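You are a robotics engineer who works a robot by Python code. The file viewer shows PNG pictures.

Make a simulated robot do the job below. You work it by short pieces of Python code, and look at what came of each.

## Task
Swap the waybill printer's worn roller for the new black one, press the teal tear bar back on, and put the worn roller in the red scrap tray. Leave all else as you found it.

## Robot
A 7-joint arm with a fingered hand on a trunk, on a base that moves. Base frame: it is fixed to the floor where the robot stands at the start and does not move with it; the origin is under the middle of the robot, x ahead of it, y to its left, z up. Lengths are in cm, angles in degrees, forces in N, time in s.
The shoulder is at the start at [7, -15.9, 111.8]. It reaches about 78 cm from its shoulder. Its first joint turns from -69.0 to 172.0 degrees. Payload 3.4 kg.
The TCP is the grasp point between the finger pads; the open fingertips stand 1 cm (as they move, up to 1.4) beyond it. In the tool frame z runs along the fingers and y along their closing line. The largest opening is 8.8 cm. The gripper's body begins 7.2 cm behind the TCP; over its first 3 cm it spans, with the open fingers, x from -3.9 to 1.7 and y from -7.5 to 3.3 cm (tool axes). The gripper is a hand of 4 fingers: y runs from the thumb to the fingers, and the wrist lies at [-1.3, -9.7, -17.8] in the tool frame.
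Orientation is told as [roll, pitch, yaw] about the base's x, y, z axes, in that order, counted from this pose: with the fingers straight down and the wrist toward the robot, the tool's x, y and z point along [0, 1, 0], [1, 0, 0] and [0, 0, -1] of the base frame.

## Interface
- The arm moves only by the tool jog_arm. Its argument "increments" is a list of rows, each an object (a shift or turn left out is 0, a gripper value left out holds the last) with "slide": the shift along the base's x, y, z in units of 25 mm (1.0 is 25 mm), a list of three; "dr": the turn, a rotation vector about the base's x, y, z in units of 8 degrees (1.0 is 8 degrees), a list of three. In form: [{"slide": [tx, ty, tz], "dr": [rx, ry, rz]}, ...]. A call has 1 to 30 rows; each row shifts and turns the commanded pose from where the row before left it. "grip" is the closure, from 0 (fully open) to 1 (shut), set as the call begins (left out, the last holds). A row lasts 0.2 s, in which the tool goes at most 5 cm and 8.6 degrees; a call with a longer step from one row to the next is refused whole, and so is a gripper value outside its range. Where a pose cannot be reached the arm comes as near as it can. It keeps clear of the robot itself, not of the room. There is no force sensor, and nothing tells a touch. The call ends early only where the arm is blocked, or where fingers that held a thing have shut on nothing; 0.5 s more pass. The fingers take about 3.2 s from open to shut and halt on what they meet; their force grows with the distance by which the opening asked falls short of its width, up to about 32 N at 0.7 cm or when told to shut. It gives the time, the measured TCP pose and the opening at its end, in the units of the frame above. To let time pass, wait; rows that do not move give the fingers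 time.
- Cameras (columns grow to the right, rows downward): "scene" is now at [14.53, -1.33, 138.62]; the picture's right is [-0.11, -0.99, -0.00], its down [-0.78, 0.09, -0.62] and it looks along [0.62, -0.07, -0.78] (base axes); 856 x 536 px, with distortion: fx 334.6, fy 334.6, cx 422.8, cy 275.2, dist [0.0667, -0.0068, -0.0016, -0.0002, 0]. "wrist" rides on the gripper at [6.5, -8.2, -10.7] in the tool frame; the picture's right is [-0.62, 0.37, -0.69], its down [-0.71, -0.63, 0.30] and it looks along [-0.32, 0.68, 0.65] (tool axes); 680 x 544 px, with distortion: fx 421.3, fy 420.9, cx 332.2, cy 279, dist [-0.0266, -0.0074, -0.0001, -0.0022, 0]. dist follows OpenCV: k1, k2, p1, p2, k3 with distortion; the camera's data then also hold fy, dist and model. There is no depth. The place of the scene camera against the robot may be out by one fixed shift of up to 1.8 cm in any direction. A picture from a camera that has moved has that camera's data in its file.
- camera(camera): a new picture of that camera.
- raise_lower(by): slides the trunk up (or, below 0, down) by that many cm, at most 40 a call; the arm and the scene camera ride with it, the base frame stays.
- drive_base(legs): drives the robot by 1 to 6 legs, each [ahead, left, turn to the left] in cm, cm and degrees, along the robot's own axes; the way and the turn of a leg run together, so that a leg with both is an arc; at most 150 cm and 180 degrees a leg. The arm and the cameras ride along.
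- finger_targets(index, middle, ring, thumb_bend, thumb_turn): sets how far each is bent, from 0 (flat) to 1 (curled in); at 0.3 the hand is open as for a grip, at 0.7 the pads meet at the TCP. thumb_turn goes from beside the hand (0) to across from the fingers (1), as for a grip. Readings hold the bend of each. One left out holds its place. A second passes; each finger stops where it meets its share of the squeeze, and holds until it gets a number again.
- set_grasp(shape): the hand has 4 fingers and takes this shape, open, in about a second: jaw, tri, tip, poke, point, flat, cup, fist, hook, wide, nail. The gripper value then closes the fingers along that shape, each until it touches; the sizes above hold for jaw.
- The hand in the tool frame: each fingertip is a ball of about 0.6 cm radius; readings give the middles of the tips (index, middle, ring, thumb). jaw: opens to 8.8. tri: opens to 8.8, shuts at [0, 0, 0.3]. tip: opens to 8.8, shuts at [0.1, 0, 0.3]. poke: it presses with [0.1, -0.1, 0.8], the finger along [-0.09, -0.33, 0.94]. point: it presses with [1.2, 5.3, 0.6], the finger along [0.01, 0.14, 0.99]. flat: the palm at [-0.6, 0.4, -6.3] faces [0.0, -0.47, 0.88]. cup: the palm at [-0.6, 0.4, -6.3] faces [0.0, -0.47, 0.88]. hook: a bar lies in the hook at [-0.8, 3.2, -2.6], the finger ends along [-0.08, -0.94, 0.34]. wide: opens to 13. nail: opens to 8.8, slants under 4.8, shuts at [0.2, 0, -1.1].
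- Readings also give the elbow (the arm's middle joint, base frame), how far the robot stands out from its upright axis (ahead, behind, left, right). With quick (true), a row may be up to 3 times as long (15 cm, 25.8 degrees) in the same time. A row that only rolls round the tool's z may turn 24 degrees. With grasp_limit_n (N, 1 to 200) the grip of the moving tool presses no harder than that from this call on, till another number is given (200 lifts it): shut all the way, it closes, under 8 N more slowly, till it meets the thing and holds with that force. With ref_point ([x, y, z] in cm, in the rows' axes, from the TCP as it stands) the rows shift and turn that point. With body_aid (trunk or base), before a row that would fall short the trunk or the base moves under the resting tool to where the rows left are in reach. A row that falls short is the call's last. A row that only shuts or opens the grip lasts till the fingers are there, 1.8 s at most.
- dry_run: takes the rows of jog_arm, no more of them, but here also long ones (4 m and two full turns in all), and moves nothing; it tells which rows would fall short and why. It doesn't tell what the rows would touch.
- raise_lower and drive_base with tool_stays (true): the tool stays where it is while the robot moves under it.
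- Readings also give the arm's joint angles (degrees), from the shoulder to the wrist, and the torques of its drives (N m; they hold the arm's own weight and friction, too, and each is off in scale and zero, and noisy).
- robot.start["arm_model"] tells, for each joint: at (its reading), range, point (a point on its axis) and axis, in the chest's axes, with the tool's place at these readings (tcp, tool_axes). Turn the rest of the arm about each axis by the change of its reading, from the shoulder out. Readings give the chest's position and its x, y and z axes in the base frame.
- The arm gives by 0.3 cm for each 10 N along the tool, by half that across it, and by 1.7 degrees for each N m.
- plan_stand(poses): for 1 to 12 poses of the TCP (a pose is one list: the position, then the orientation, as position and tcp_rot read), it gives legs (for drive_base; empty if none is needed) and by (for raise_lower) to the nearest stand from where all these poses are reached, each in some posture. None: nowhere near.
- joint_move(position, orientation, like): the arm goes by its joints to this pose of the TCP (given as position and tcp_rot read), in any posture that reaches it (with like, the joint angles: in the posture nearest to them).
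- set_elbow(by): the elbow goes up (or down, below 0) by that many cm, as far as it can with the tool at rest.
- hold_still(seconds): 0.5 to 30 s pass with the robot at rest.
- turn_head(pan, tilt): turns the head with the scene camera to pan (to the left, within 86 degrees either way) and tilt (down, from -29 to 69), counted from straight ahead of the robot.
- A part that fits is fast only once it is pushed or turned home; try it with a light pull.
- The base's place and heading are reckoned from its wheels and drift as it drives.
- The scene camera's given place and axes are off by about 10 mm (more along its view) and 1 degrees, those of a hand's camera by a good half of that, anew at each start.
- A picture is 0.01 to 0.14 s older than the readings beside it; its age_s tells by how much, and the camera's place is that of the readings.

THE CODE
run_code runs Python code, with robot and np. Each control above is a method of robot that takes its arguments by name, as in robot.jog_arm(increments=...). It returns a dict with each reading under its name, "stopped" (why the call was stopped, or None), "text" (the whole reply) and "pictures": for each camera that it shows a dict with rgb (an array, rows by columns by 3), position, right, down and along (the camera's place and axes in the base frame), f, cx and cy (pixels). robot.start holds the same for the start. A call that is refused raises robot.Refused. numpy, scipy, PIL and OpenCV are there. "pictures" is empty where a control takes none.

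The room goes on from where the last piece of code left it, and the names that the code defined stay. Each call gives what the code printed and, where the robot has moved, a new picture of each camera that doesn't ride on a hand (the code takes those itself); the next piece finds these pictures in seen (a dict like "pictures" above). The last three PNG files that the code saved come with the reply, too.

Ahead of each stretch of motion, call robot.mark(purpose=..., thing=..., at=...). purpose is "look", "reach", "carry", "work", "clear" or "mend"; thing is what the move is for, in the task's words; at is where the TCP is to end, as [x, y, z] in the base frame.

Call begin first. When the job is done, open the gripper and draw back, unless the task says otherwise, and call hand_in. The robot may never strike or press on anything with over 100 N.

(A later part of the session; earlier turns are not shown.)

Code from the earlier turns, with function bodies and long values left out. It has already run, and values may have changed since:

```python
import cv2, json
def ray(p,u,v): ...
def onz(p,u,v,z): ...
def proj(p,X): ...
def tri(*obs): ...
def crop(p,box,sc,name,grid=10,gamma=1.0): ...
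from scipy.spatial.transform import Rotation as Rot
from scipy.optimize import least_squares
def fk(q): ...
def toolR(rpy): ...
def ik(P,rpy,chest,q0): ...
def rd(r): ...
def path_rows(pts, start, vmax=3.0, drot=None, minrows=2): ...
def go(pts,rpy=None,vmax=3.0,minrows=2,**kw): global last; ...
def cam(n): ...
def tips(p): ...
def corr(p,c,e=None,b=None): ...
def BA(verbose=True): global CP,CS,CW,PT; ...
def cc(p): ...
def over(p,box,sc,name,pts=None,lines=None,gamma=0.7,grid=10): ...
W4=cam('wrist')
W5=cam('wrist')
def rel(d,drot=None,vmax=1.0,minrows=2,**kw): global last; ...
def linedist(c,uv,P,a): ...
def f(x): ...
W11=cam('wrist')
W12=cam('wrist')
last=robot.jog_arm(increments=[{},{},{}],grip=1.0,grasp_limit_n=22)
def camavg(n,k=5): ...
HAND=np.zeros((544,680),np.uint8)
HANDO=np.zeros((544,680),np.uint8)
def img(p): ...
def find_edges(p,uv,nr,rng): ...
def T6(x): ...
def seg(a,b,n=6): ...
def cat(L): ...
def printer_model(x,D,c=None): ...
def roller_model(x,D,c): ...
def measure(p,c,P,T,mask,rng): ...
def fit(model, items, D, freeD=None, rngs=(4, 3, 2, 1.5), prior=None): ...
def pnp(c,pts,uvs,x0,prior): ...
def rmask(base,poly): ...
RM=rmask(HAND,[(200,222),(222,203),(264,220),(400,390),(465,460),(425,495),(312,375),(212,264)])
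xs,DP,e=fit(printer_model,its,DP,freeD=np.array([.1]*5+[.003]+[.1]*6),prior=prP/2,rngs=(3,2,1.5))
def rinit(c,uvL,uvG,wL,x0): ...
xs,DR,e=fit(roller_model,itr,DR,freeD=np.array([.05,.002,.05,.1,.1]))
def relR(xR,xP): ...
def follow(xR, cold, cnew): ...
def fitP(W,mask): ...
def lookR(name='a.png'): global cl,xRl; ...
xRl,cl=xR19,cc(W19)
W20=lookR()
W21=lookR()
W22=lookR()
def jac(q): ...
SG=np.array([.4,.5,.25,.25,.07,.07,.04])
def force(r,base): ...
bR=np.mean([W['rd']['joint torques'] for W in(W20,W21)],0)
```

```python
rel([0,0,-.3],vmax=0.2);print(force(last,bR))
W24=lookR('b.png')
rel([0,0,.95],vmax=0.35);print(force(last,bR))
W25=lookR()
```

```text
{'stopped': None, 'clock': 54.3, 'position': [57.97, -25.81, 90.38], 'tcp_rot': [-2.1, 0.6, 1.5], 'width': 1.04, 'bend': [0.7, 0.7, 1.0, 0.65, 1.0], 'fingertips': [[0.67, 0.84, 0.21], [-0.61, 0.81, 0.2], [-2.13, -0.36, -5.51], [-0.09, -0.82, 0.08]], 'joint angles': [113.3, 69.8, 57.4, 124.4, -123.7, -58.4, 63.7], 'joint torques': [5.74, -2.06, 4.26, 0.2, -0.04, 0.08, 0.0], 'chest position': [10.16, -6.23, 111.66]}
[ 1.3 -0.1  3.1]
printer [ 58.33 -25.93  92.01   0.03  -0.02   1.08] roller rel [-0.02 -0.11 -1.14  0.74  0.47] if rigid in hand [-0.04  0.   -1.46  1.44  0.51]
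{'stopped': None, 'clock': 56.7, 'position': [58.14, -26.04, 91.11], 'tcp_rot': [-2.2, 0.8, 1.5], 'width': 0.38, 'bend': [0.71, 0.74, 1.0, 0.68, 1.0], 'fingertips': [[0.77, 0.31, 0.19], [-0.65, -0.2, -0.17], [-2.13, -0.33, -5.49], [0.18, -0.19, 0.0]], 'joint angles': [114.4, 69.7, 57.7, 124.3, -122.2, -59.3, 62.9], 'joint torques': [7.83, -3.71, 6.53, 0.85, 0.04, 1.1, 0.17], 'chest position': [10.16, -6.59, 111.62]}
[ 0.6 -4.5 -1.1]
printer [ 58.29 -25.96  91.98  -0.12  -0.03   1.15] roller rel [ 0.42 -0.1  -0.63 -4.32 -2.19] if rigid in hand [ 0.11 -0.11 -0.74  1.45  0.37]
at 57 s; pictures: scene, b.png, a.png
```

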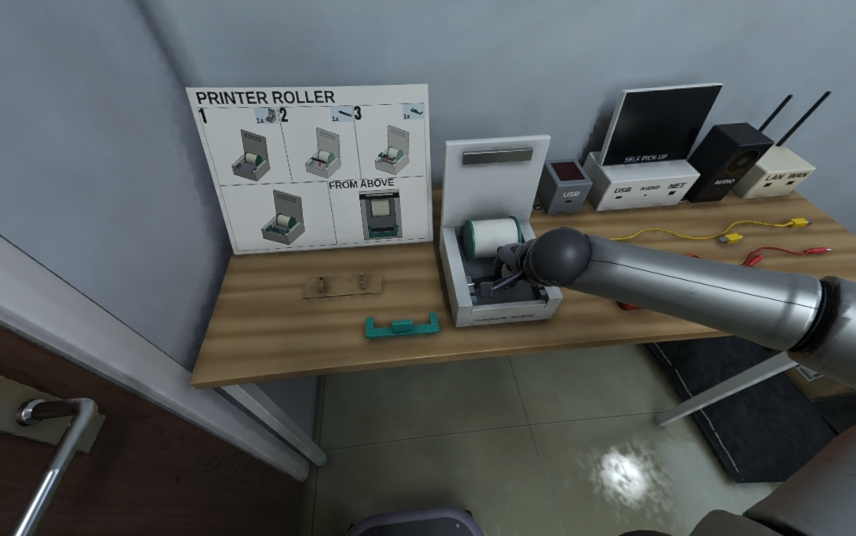

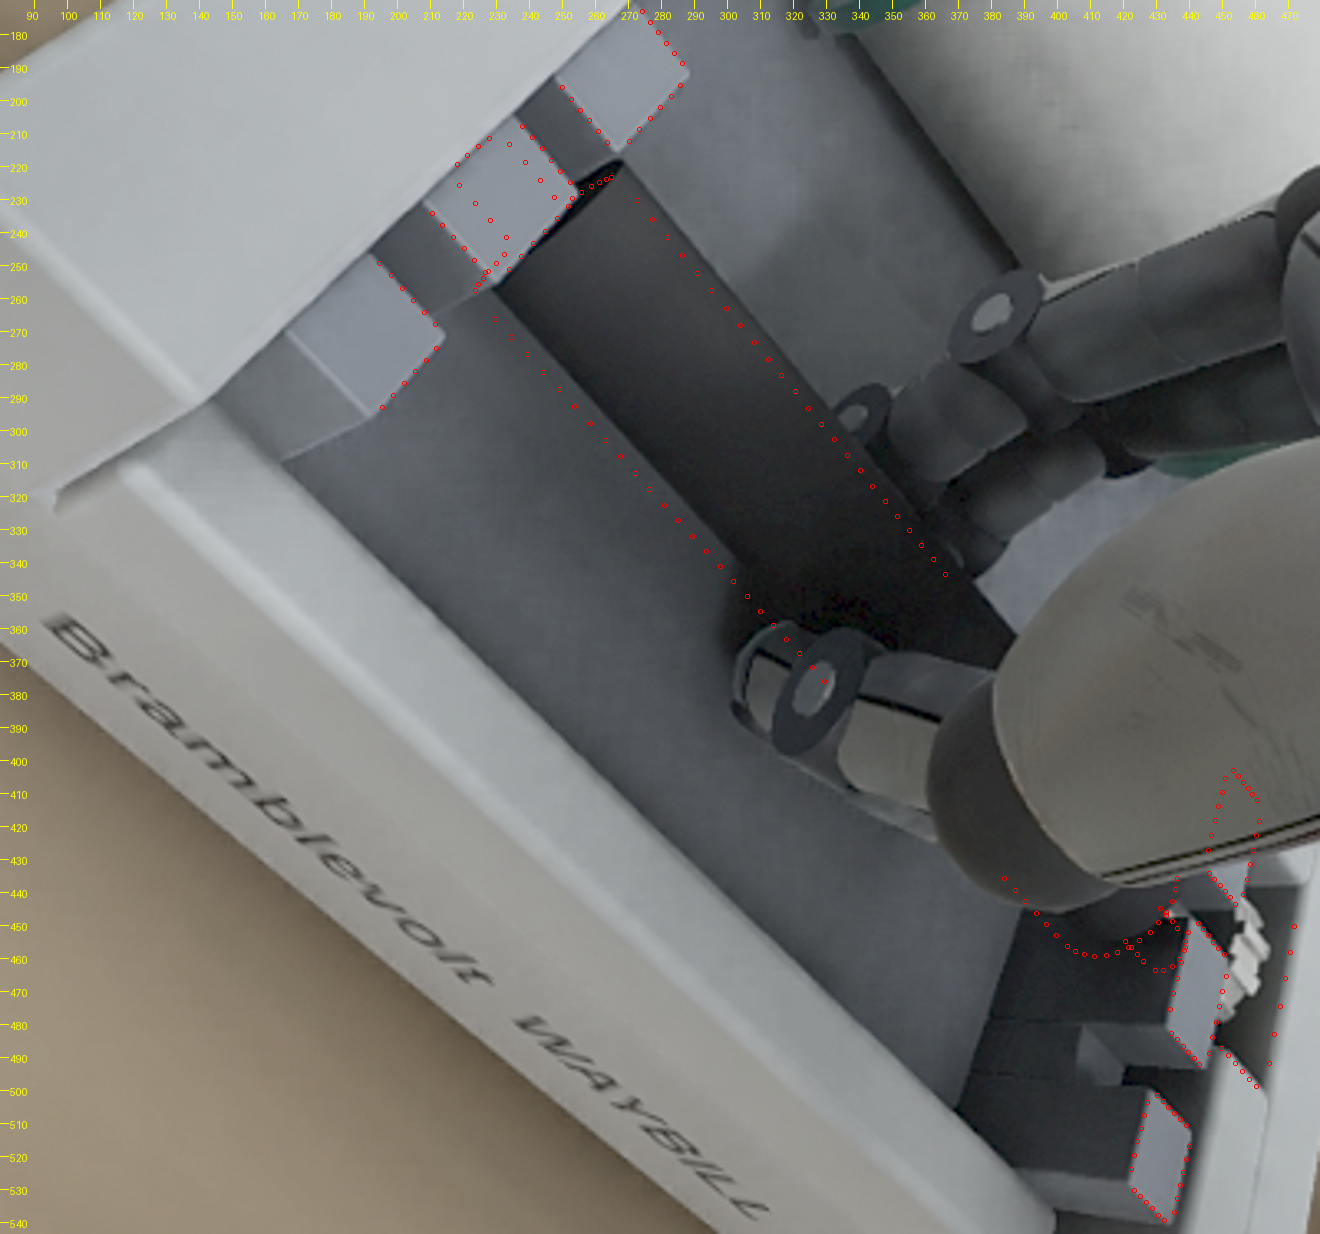

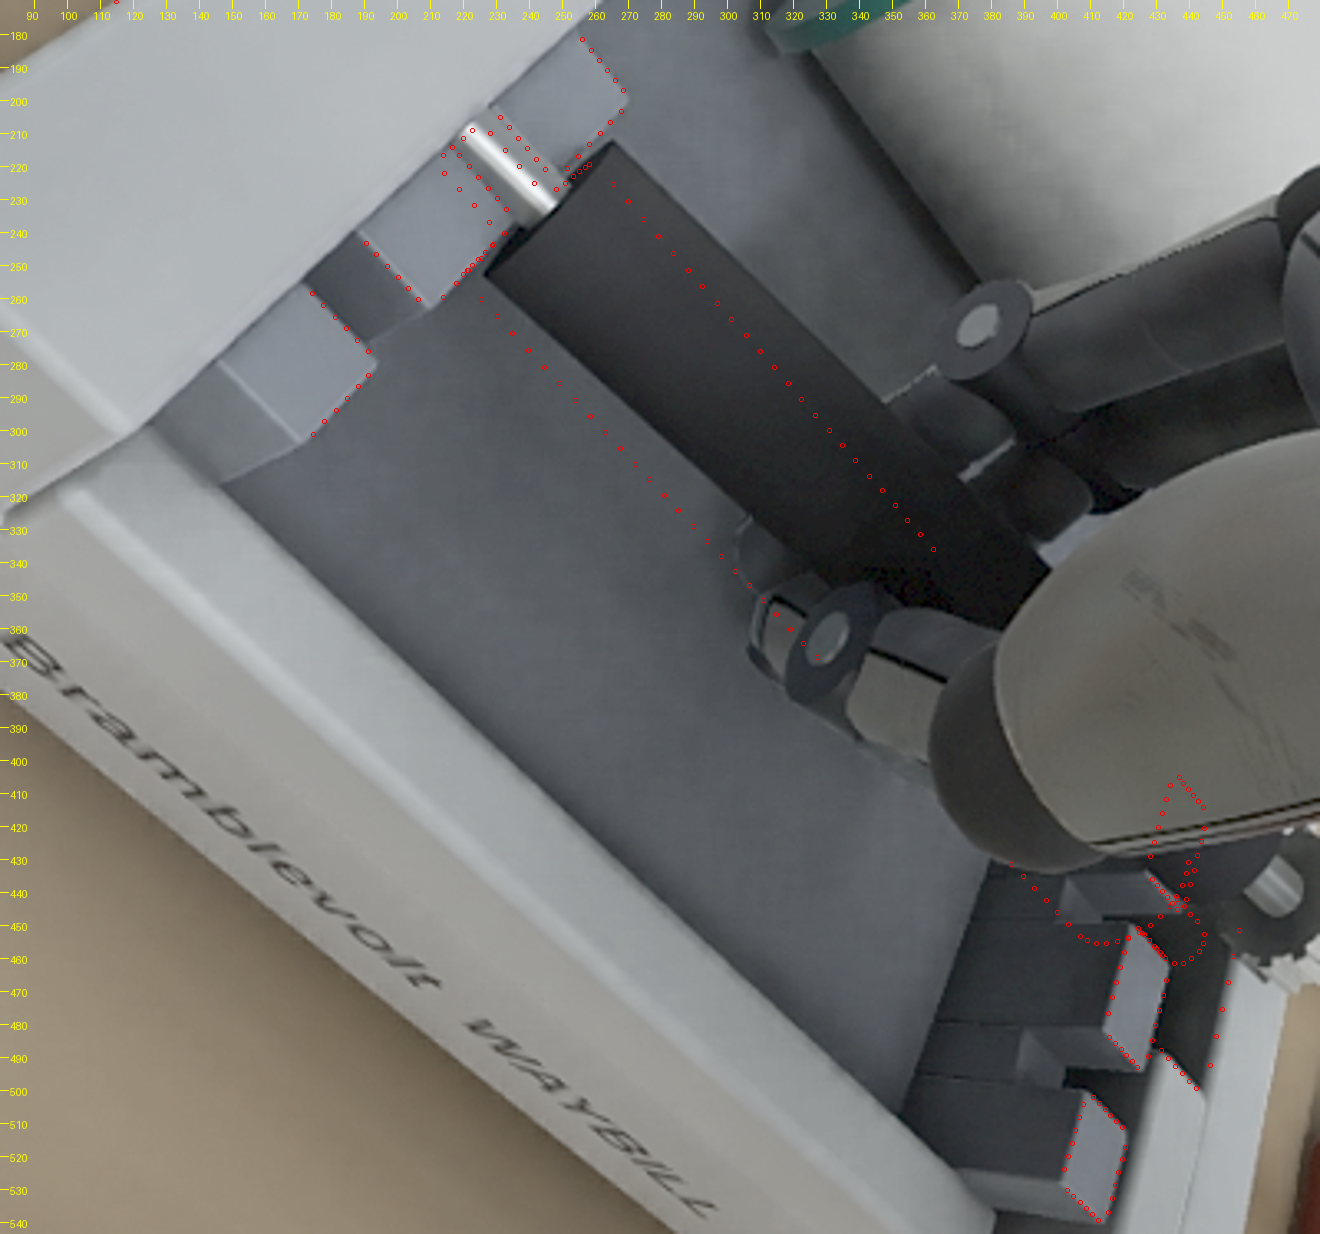

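```python
c=cc(W25);xP25=fitP(W25,RM)
HAND2=np.zeros((544,680),np.uint8)
cv2.fillPoly(HAND2,[np.array([(300,365),(300,330),(315,335),(345,340),(380,356),(395,335),(420,312),(480,295),(680,290),(680,420),(480,415),(420,432),(398,438),(375,428),(355,402),(318,385)])],1)
def f(x):
    R=Rot.from_euler('xz',x[3:5],degrees=True).as_matrix();A=R@[0,DR[1],0]+x[:3];B=R@[0,DR[4],0]+x[:3]
    return np.r_[(proj(c,[A,B])-[(245.5,232),(467.5,440)]).ravel(),(T6(xP25)[0].T@(A-xP25[:3]))[0]-.15]
x0=least_squares(f,[58.6,-25.9,92.3,-4,4]).x
xR25=fit(roller_model,[(W25,c,HAND2,x0)],DR)[0][0]
print(relR(x0,xP25),relR(xR25,xP25))
def ends(xR,xP):
    R=Rot.from_euler('xz',xR[3:5],degrees=True).as_matrix()
    return [(T6(xP)[0].T@(R@[0,y,0]+xR[:3]-xP[:3])).round(2) for y in (6.45,5.42,-5.42,-6.72)]
print(ends(xR25,xP25),'in tool',toolR(last['tcp_rot']).T@(xR25[:3]-last['position']))
over(W25,(140,170,540,544),3.3,'a.png',np.vstack([printer_model(xP25,DP)[0],roller_model(xR25,DR,c)[0]]),gamma=0.5)
S25=camavg('scene');over(S25,(430,220,590,335),8,'b.png',gamma=0.55)
```

```text
[ 0.42  0.04  0.48 -6.13  2.81] [ 0.4   0.04  0.5  -6.03  2.9 ]
[array([ 0.07,  6.44, -0.18]), array([ 0.12,  5.42, -0.07]), array([ 0.67, -5.35,  1.07]), array([ 0.74, -6.64,  1.21])] in tool [ 0.053  0.528 -1.387]
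at 57 s; pictures: a.png, b.png
```

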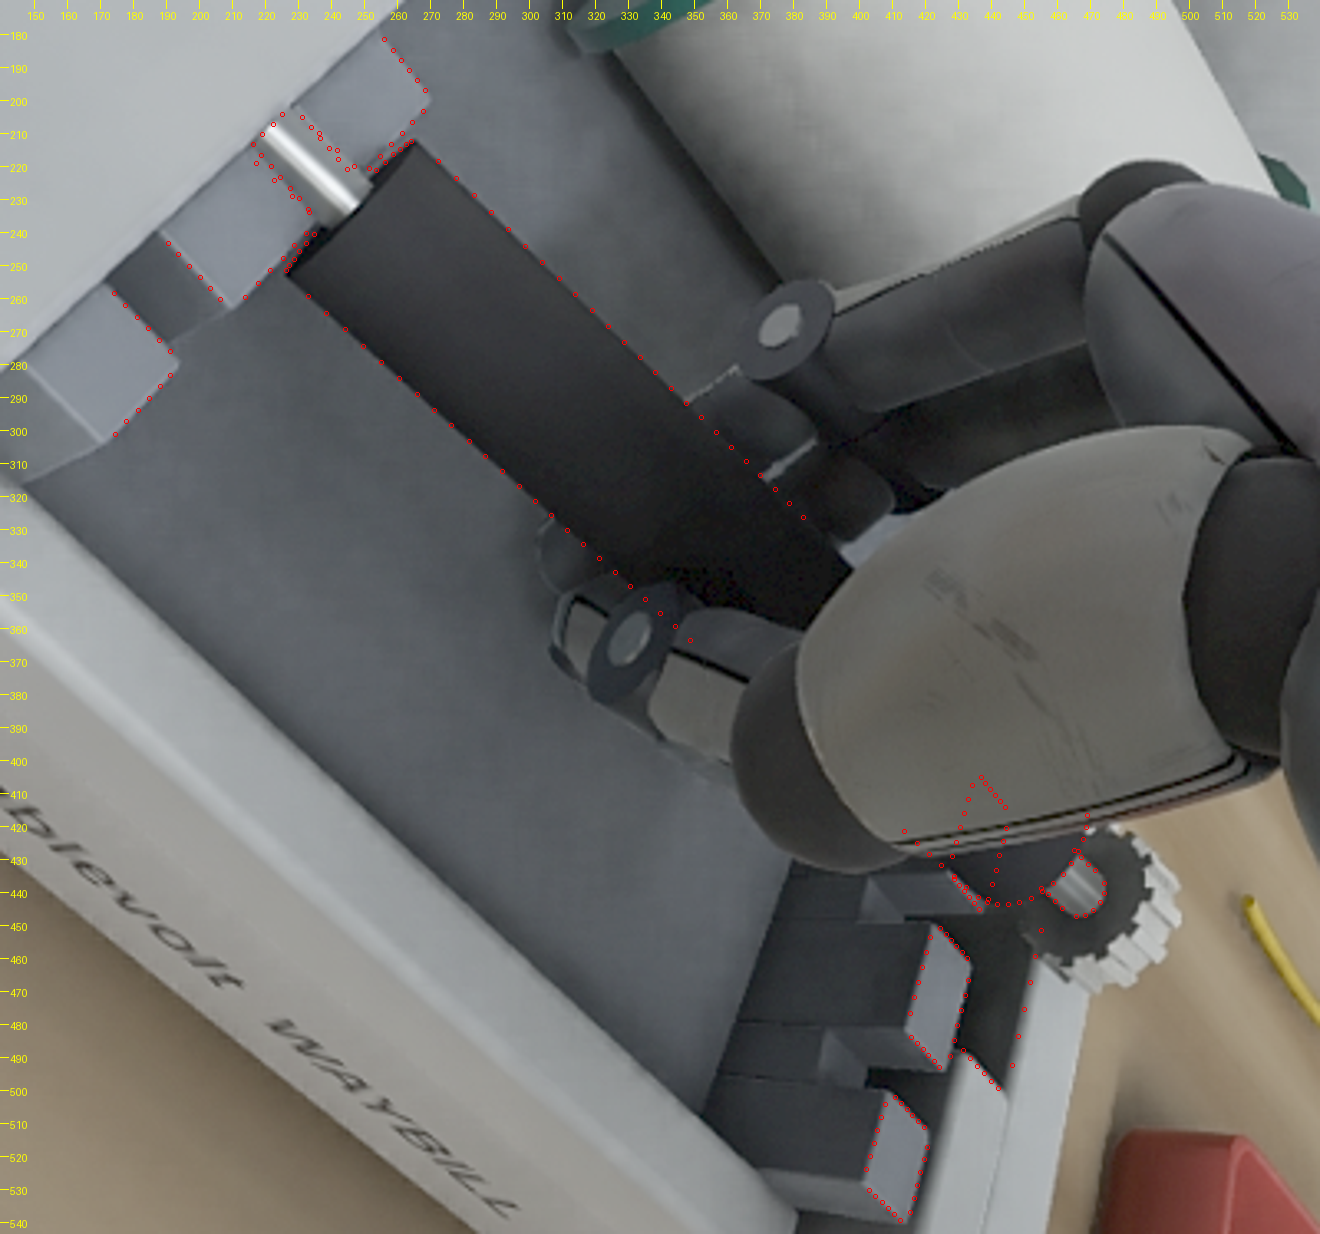

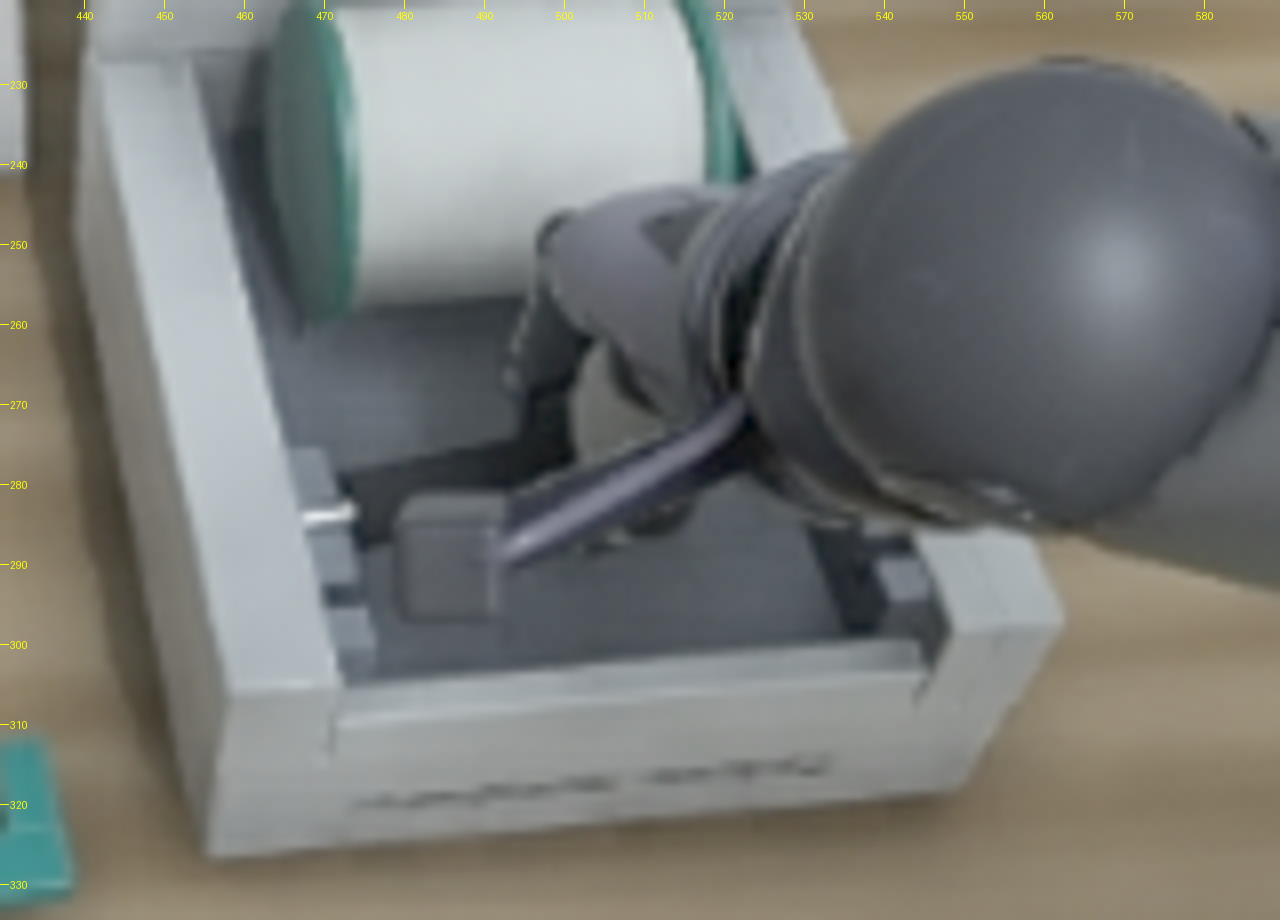

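```python
robot.mark(purpose='mend',thing='new black roller',at=[57.75,-26.0,91.7])
ref=(xR25[:3]-last['position']).round(2).tolist()
rel([-.35,-.15,.65],drot=[5,0,-2.4],vmax=0.3,ref_point=ref)
RM=rmask(HAND2,[(205,212),(230,190),(275,205),(420,330),(510,430),(470,480),(410,435),(222,258)])
def lookR(name='a.png',mask=HAND2):
    global xRl,cl
    W=camavg('wrist',4);c=cc(W);xP=fitP(W,RM)
    xR=fit(roller_model,[(W,c,mask,follow(xRl,cl,c))],DR,rngs=(9,6,4,3,2,1.5))[0][0]
    print('printer',xP.round(2),'roller rel',relR(xR,xP),'if rigid in hand',relR(follow(xRl,cl,c),xP),ends(xR,xP))
    xRl,cl=xR,c
    over(W,(120,170,530,544),3.3,name,np.vstack([printer_model(xP,DP)[0],roller_model(xR,DR,c)[0]]),gamma=0.5);return W
xRl,cl=xR25,cc(W25)
W26=lookR();print(force(last,bR))
```

```text
{'stopped': None, 'clock': 58.6, 'position': [57.72, -25.92, 91.7], 'tcp_rot': [2.8, 0.3, -0.6], 'width': 0.29, 'bend': [0.7, 0.74, 1.0, 0.69, 1.0], 'fingertips': [[0.6, 0.54, 0.28], [-0.81, -0.08, -0.12], [-2.13, -0.33, -5.49], [0.01, -0.13, -0.1]], 'joint angles': [115.1, 73.0, 58.3, 125.3, -120.2, -57.2, 64.0], 'joint torques': [8.12, -1.81, 5.77, -0.24, -0.23, 0.21, -0.02], 'chest position': [10.21, -6.29, 111.74]}
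printer [ 58.25 -25.89  91.96   0.     0.04   1.13] roller rel [ 0.01  0.05  1.24 -0.27 -0.61] if rigid in hand [-0.03  0.05  1.19 -1.12  0.74] [array([0.08, 6.5 , 1.21]), array([0.07, 5.47, 1.22]), array([-0.05, -5.37,  1.27]), array([-0.06, -6.67,  1.27])]
[ 2.1  0.3 -1.8]
at 59 s; pictures: scene, a.png
```

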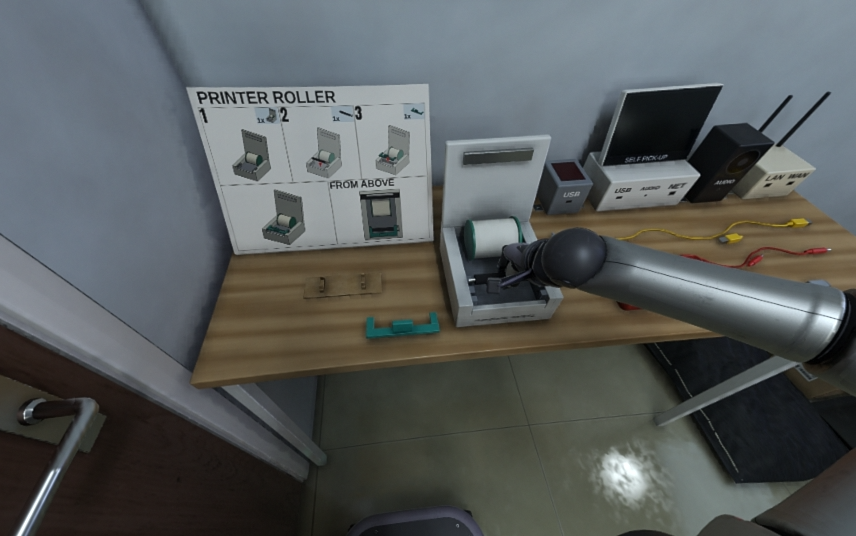

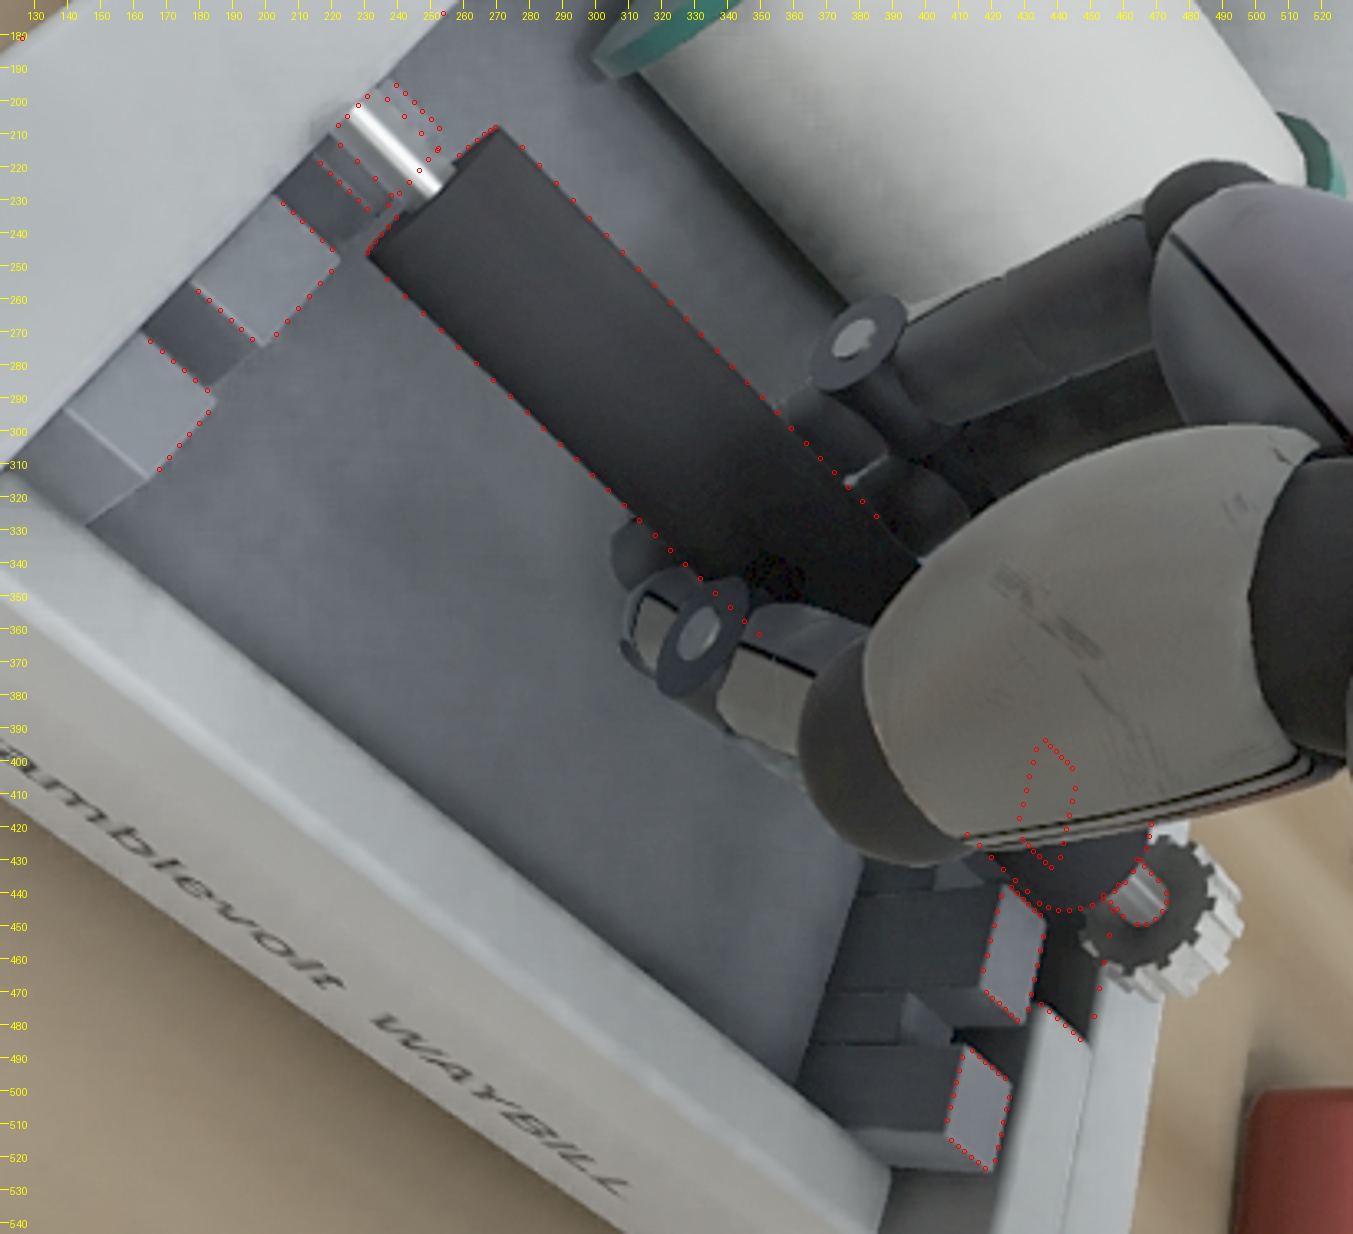

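```python
robot.mark(purpose='mend',thing='new black roller',at=[57.72,-26.0,90.3])
rel([[0,-.1,-.25],[0,-.1,-1.42]],drot=[.3,0,.5],vmax=0.35,ref_point=ref)
W27=lookR();print(force(last,bR))
```

```text
{'stopped': None, 'clock': 60.3, 'position': [57.68, -25.99, 90.35], 'tcp_rot': [2.8, 0.3, -0.2], 'width': 0.3, 'bend': [0.71, 0.74, 1.0, 0.69, 1.0], 'fingertips': [[0.77, 0.49, 0.32], [-0.81, -0.08, -0.12], [-2.13, -0.33, -5.49], [-0.04, -0.07, -0.11]], 'joint angles': [113.6, 72.9, 57.1, 124.7, -122.3, -55.1, 64.6], 'joint torques': [7.08, -2.3, 5.66, 0.03, -0.26, 0.22, 0.02], 'chest position': [10.21, -6.29, 111.74]}
printer [ 58.18 -25.95  91.93   0.05  -0.     1.04] roller rel [-0.    0.05 -0.05 -0.77 -0.43] if rigid in hand [ 0.06 -0.09 -0.12 -0.28 -0.15] [array([ 0.05,  6.5 , -0.13]), array([ 0.04,  5.47, -0.12]), array([-0.04, -5.37,  0.03]), array([-0.05, -6.67,  0.04])]
[ 1.5 -0.1 -0.5]
at 60 s; pictures: scene, a.png
```

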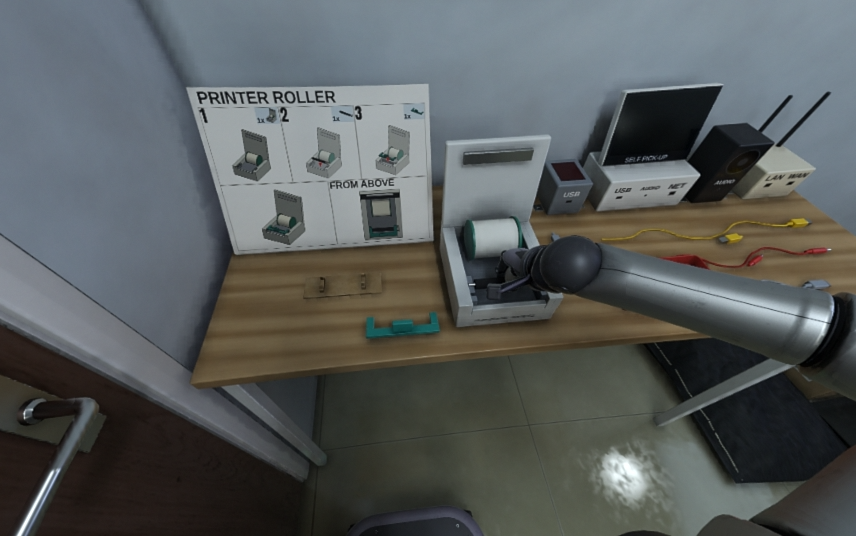

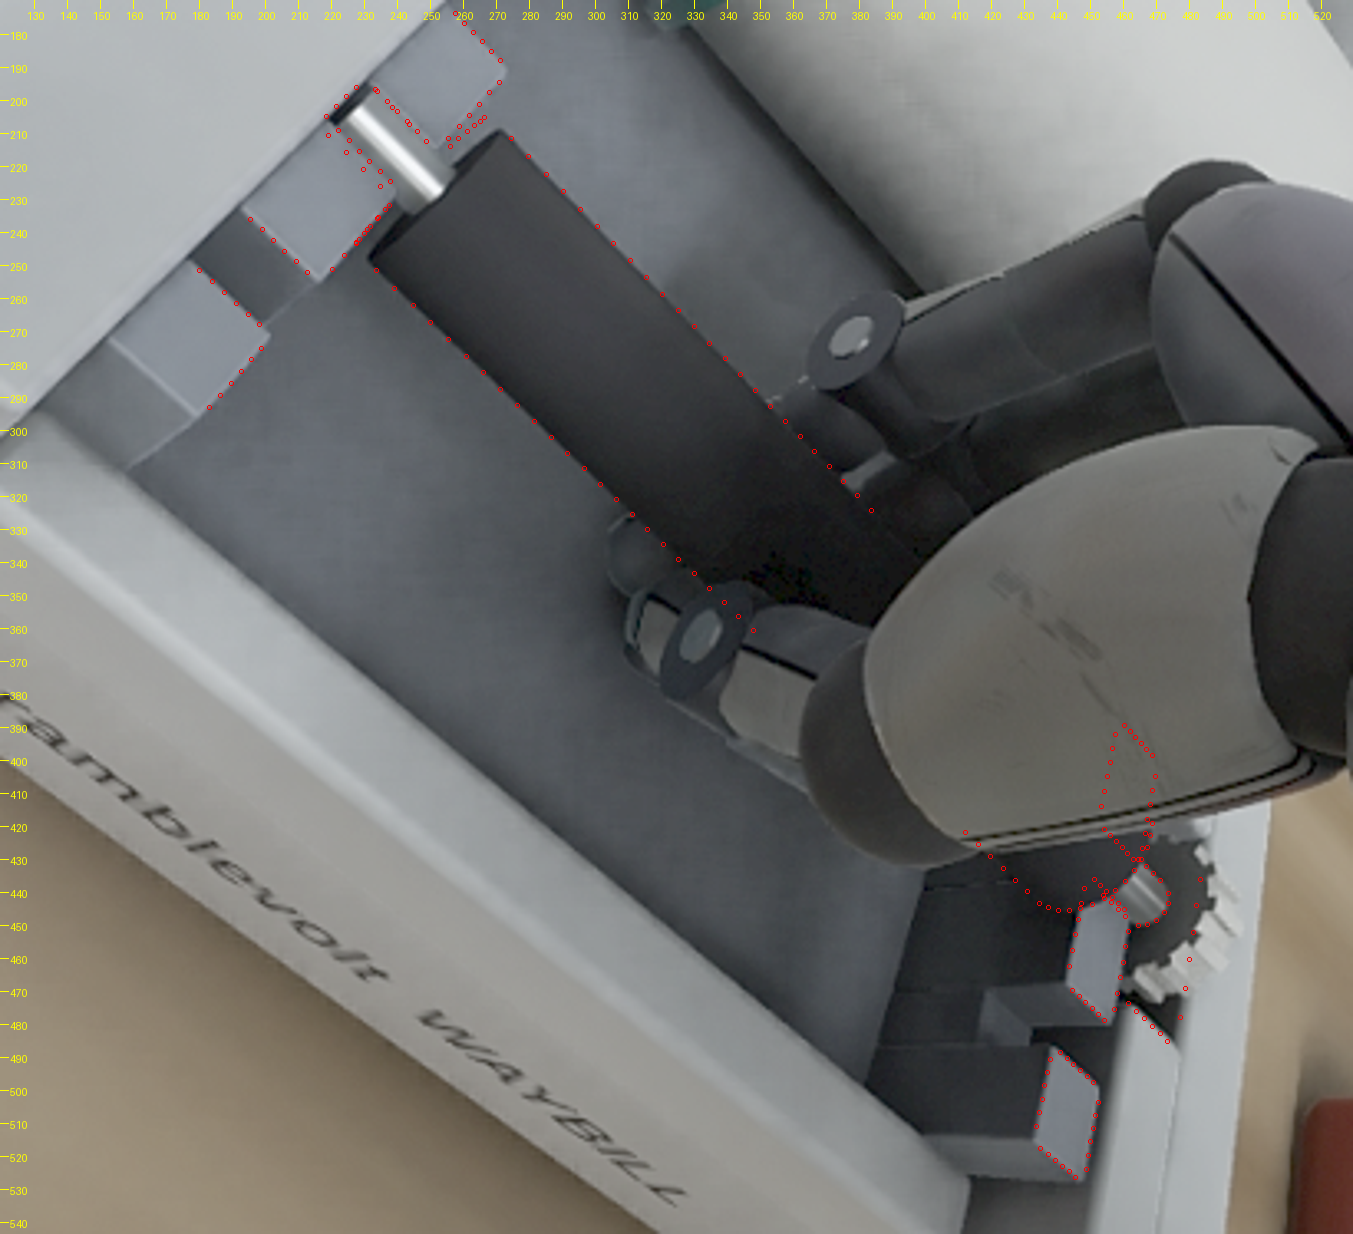

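```python
robot.mark(purpose='mend',thing='new black roller',at=[58.15,-26.0,90.4])
last=robot.jog_arm(increments=[{},{},{},{'slide':[.06,0,0]},{'slide':[.08,0,0.02]},{'slide':[.05,0,0.02]}],grip=0.68);rd(last)
W28=camavg('wrist');c=cc(W28);xP28=fitP(W28,rmask(HANDO,[(225,250),(268,212),(400,370),(330,380)]))
def seated(xP,z=-.9,y=0): return np.r_[T6(xP)[0]@[0,y,z]+xP[:3],xP[3],xP[5]]
over(W28,(120,170,530,544),3.3,'a.png',np.vstack([printer_model(xP28,DP)[0],roller_model(seated(xP28),DR,c)[0]]),gamma=0.5)
```

```text
{'stopped': None, 'clock': 63.1, 'position': [58.12, -25.97, 90.45], 'tcp_rot': [2.8, 0.3, -0.2], 'width': 3.0, 'bend': [0.57, 0.57, 0.95, 0.56, 1.0], 'fingertips': [[0.63, 2.03, 0.36], [-0.7, 1.99, 0.37], [-2.12, -0.44, -4.68], [0.03, -2.09, 0.23]], 'joint angles': [113.6, 72.1, 57.2, 123.7, -121.8, -54.8, 64.2], 'joint torques': [6.86, -2.46, 5.04, -0.57, -0.21, 0.14, 0.03], 'chest position': [10.17, -6.27, 111.74]}
at 63 s; pictures: scene, a.png
```

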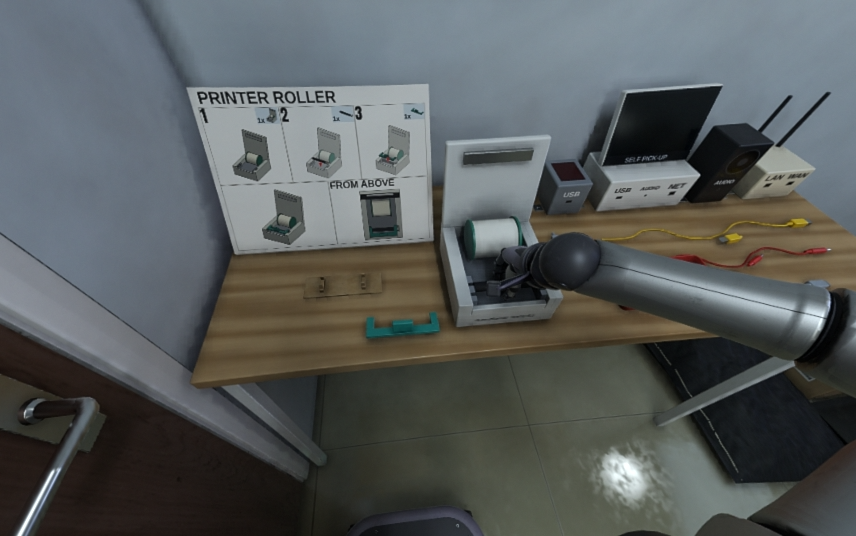

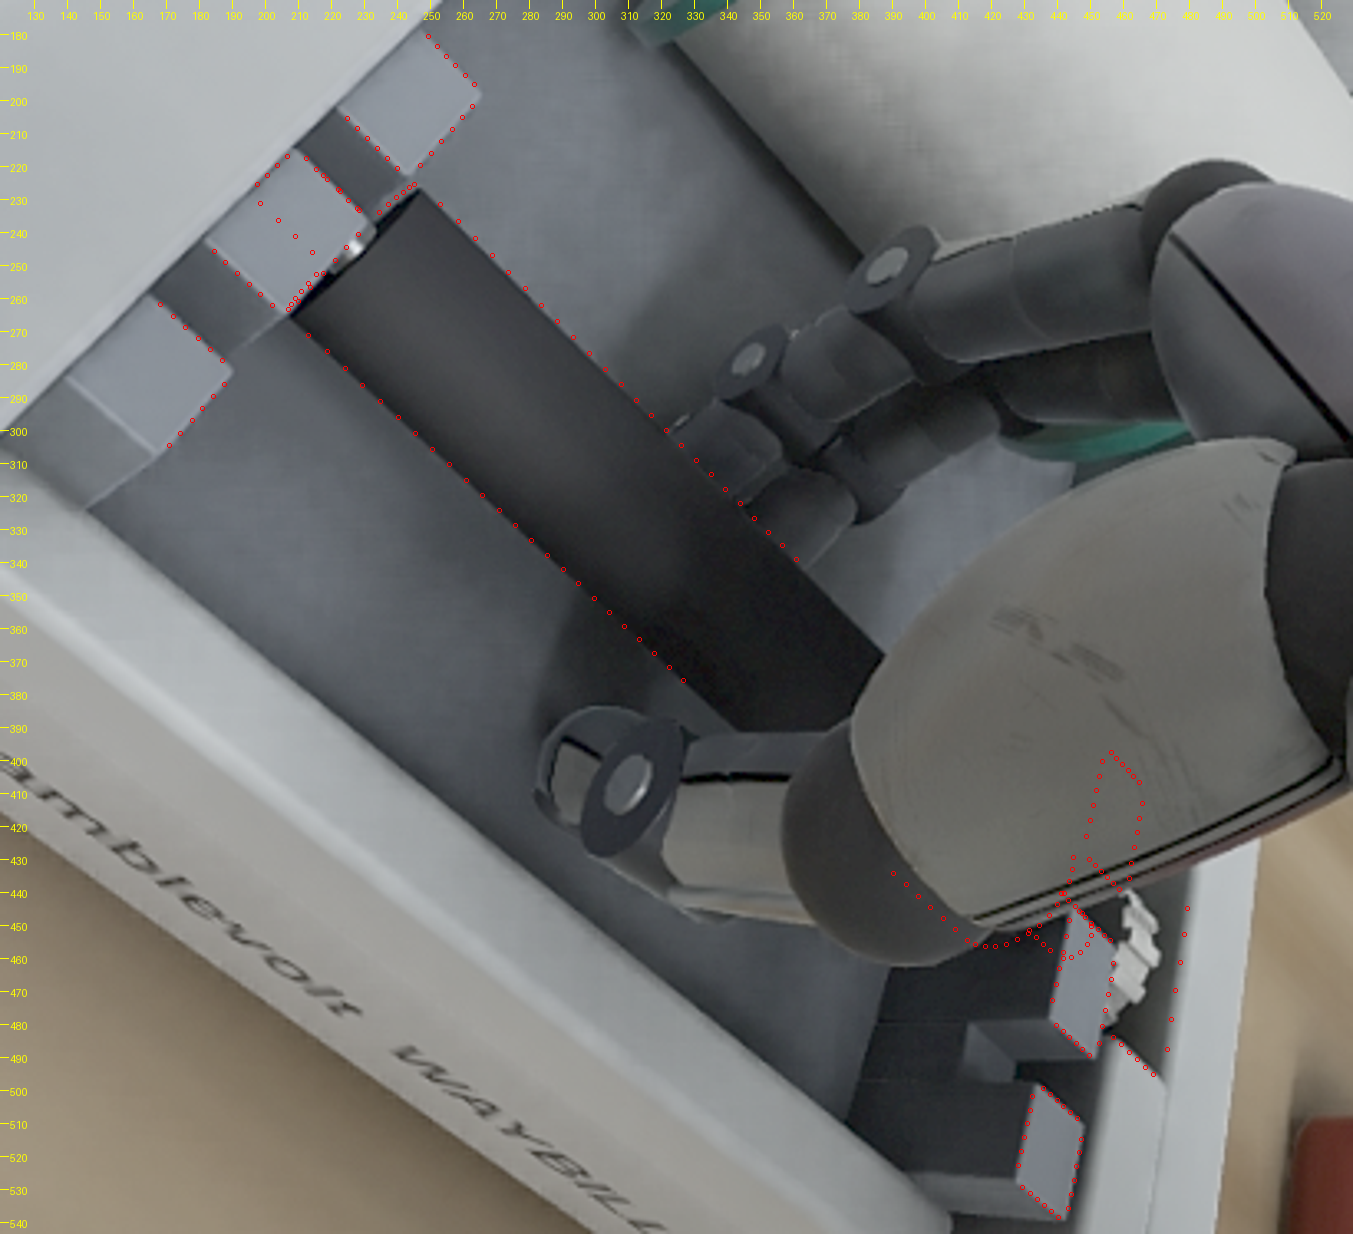

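```python
robot.mark(purpose='work',thing='new black roller',at=[58.2,-25.9,91.3])
rel([.08,.05,1.2],drot=[-2.8,-.3,1.3],vmax=0.5)
b0=np.array(last['joint torques']);bR=(bR*2+b0+np.array(W28['rd']['joint torques']))/4
last=robot.jog_arm(increments=[{},{},{}],grip=1.0,grasp_limit_n=22);rd(last);print(force(last,bR))
RM=rmask(HAND,[(190,280),(245,232),(400,390),(420,460),(390,460)])
def rolz(W,xP,mask=HAND):
    # roller held on the slots' middle plane: free are y, z and roll
    def m(z,D,c):
        x=seated(xP,z[1],z[0]);x[3]+=z[2];P,T=roller_model(x,D,c)
        k=np.r_[3:22,41:60,76:94];return P[k],T[k]
    return fit(m,[(W,cc(W),mask,[-.07,-.9,0])],DR,prior=np.array([.05,3,10]),rngs=(5,3,2,1.5))[0][0]
def lookS(name='a.png',mask=HAND):
    W=camavg('wrist',4);xP=fitP(W,RM|mask);z=rolz(W,xP,mask);x=seated(xP,z[1],z[0]);x[3]+=z[2]
    print('printer',xP.round(2),'roller y,z,roll',z.round(2),'tcp rel',(T6(xP)[0].T@(np.array(last['position'])-xP[:3])).round(2),'cam rel',(T6(xP)[0].T@(cc(W)['position']-xP[:3])).round(2))
    over(W,(100,170,500,544),3.3,name,np.vstack([printer_model(xP,DP)[0],roller_model(x,DR,cc(W))[0]]),gamma=0.5);return W
W29=lookS()
```

```text
{'stopped': None, 'clock': 64.4, 'position': [58.28, -26.02, 91.75], 'tcp_rot': [0.3, 0.2, 1.4], 'width': 3.04, 'bend': [0.57, 0.57, 0.95, 0.56, 1.0], 'fingertips': [[0.63, 2.03, 0.36], [-0.7, 1.99, 0.37], [-2.12, -0.44, -4.68], [0.03, -2.09, 0.23]], 'joint angles': [112.0, 71.7, 61.1, 124.0, -121.0, -58.0, 61.5], 'joint torques': [7.31, -1.45, 5.87, -0.69, -0.34, 0.31, -0.03], 'chest position': [10.19, -6.34, 111.83]}
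{'stopped': None, 'clock': 66.5, 'position': [58.3, -26.01, 91.72], 'tcp_rot': [0.3, 0.2, 1.4], 'width': 1.06, 'bend': [0.67, 0.67, 0.99, 0.61, 1.0], 'fingertips': [[0.61, 0.86, 0.26], [-0.71, 0.89, 0.29], [-2.1, -0.46, -5.19], [0.02, -1.48, 0.21]], 'joint angles': [112.0, 71.7, 61.1, 123.9, -121.0, -58.0, 61.4], 'joint torques': [7.1, -1.88, 5.04, -0.23, -0.02, 0.07, -0.01], 'chest position': [10.2, -6.34, 111.83]}
[ 2.2  0.2 -0. ]
printer [ 58.39 -26.    92.05   0.02   0.04   1.17] roller y,z,roll [ 0.03 -0.94  0.05] tcp rel [-0.09 -0.01 -0.33] cam rel [-8.63  6.93 10.92]
at 67 s; pictures: scene, a.png
```

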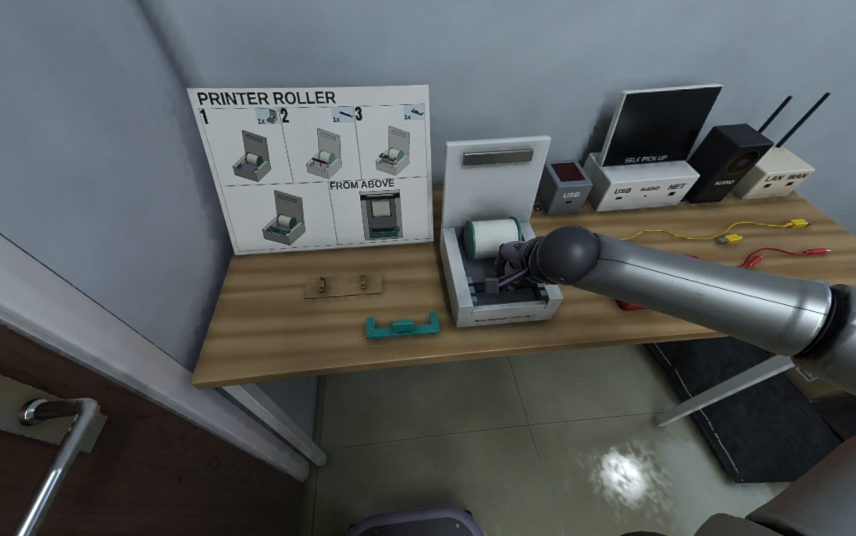

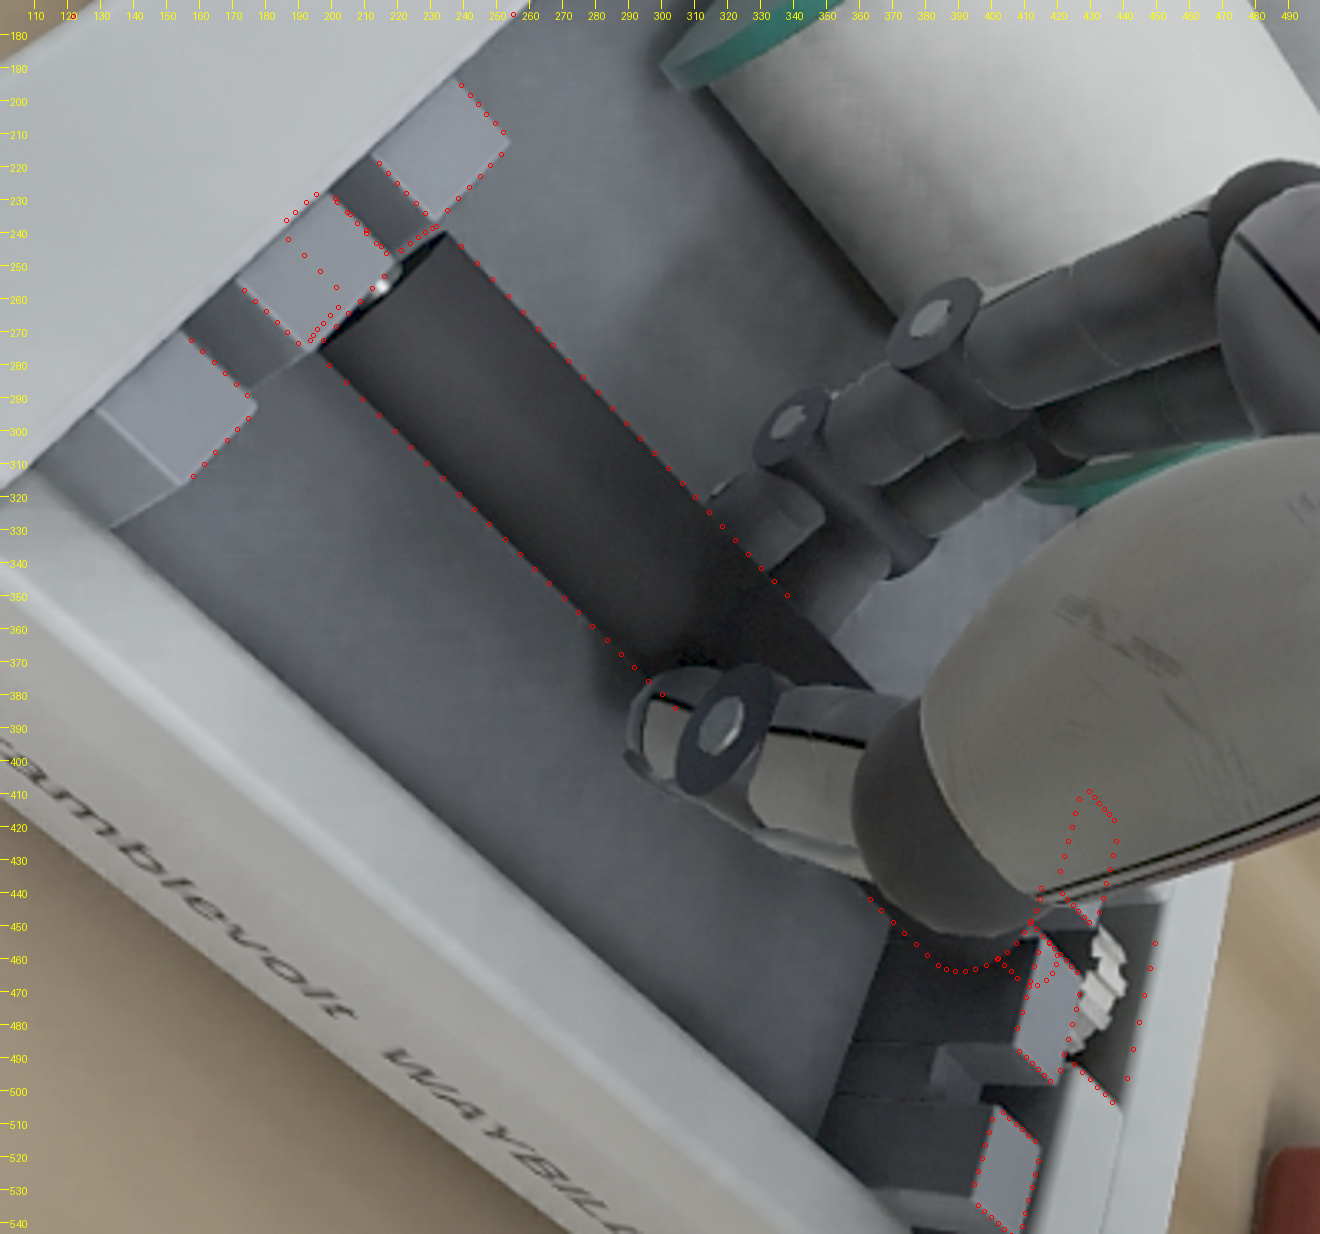

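```python
rel([0,0,-.4],vmax=0.25);print(force(last,bR))
W30=lookS()
```

```text
{'stopped': None, 'clock': 67.3, 'position': [58.26, -25.98, 91.61], 'tcp_rot': [0.3, 0.0, 1.2], 'width': 1.0, 'bend': [0.67, 0.67, 1.0, 0.61, 1.0], 'fingertips': [[0.78, 0.81, 0.29], [-0.71, 0.89, 0.29], [-2.12, -0.36, -5.52], [0.02, -1.48, 0.21]], 'joint angles': [111.9, 71.7, 61.1, 123.9, -121.4, -57.8, 61.7], 'joint torques': [4.47, -2.49, 2.9, 0.24, 0.39, 0.03, 0.0], 'chest position': [10.15, -6.34, 111.84]}
[ 1.2 -1.3  6.7]
printer [ 58.3  -25.83  91.94   0.04   0.02   1.05] roller y,z,roll [ 0.03 -0.95  0.07] tcp rel [-0.04 -0.15 -0.33] cam rel [-8.63  6.9  10.86]
at 67 s; pictures: scene, a.png
```

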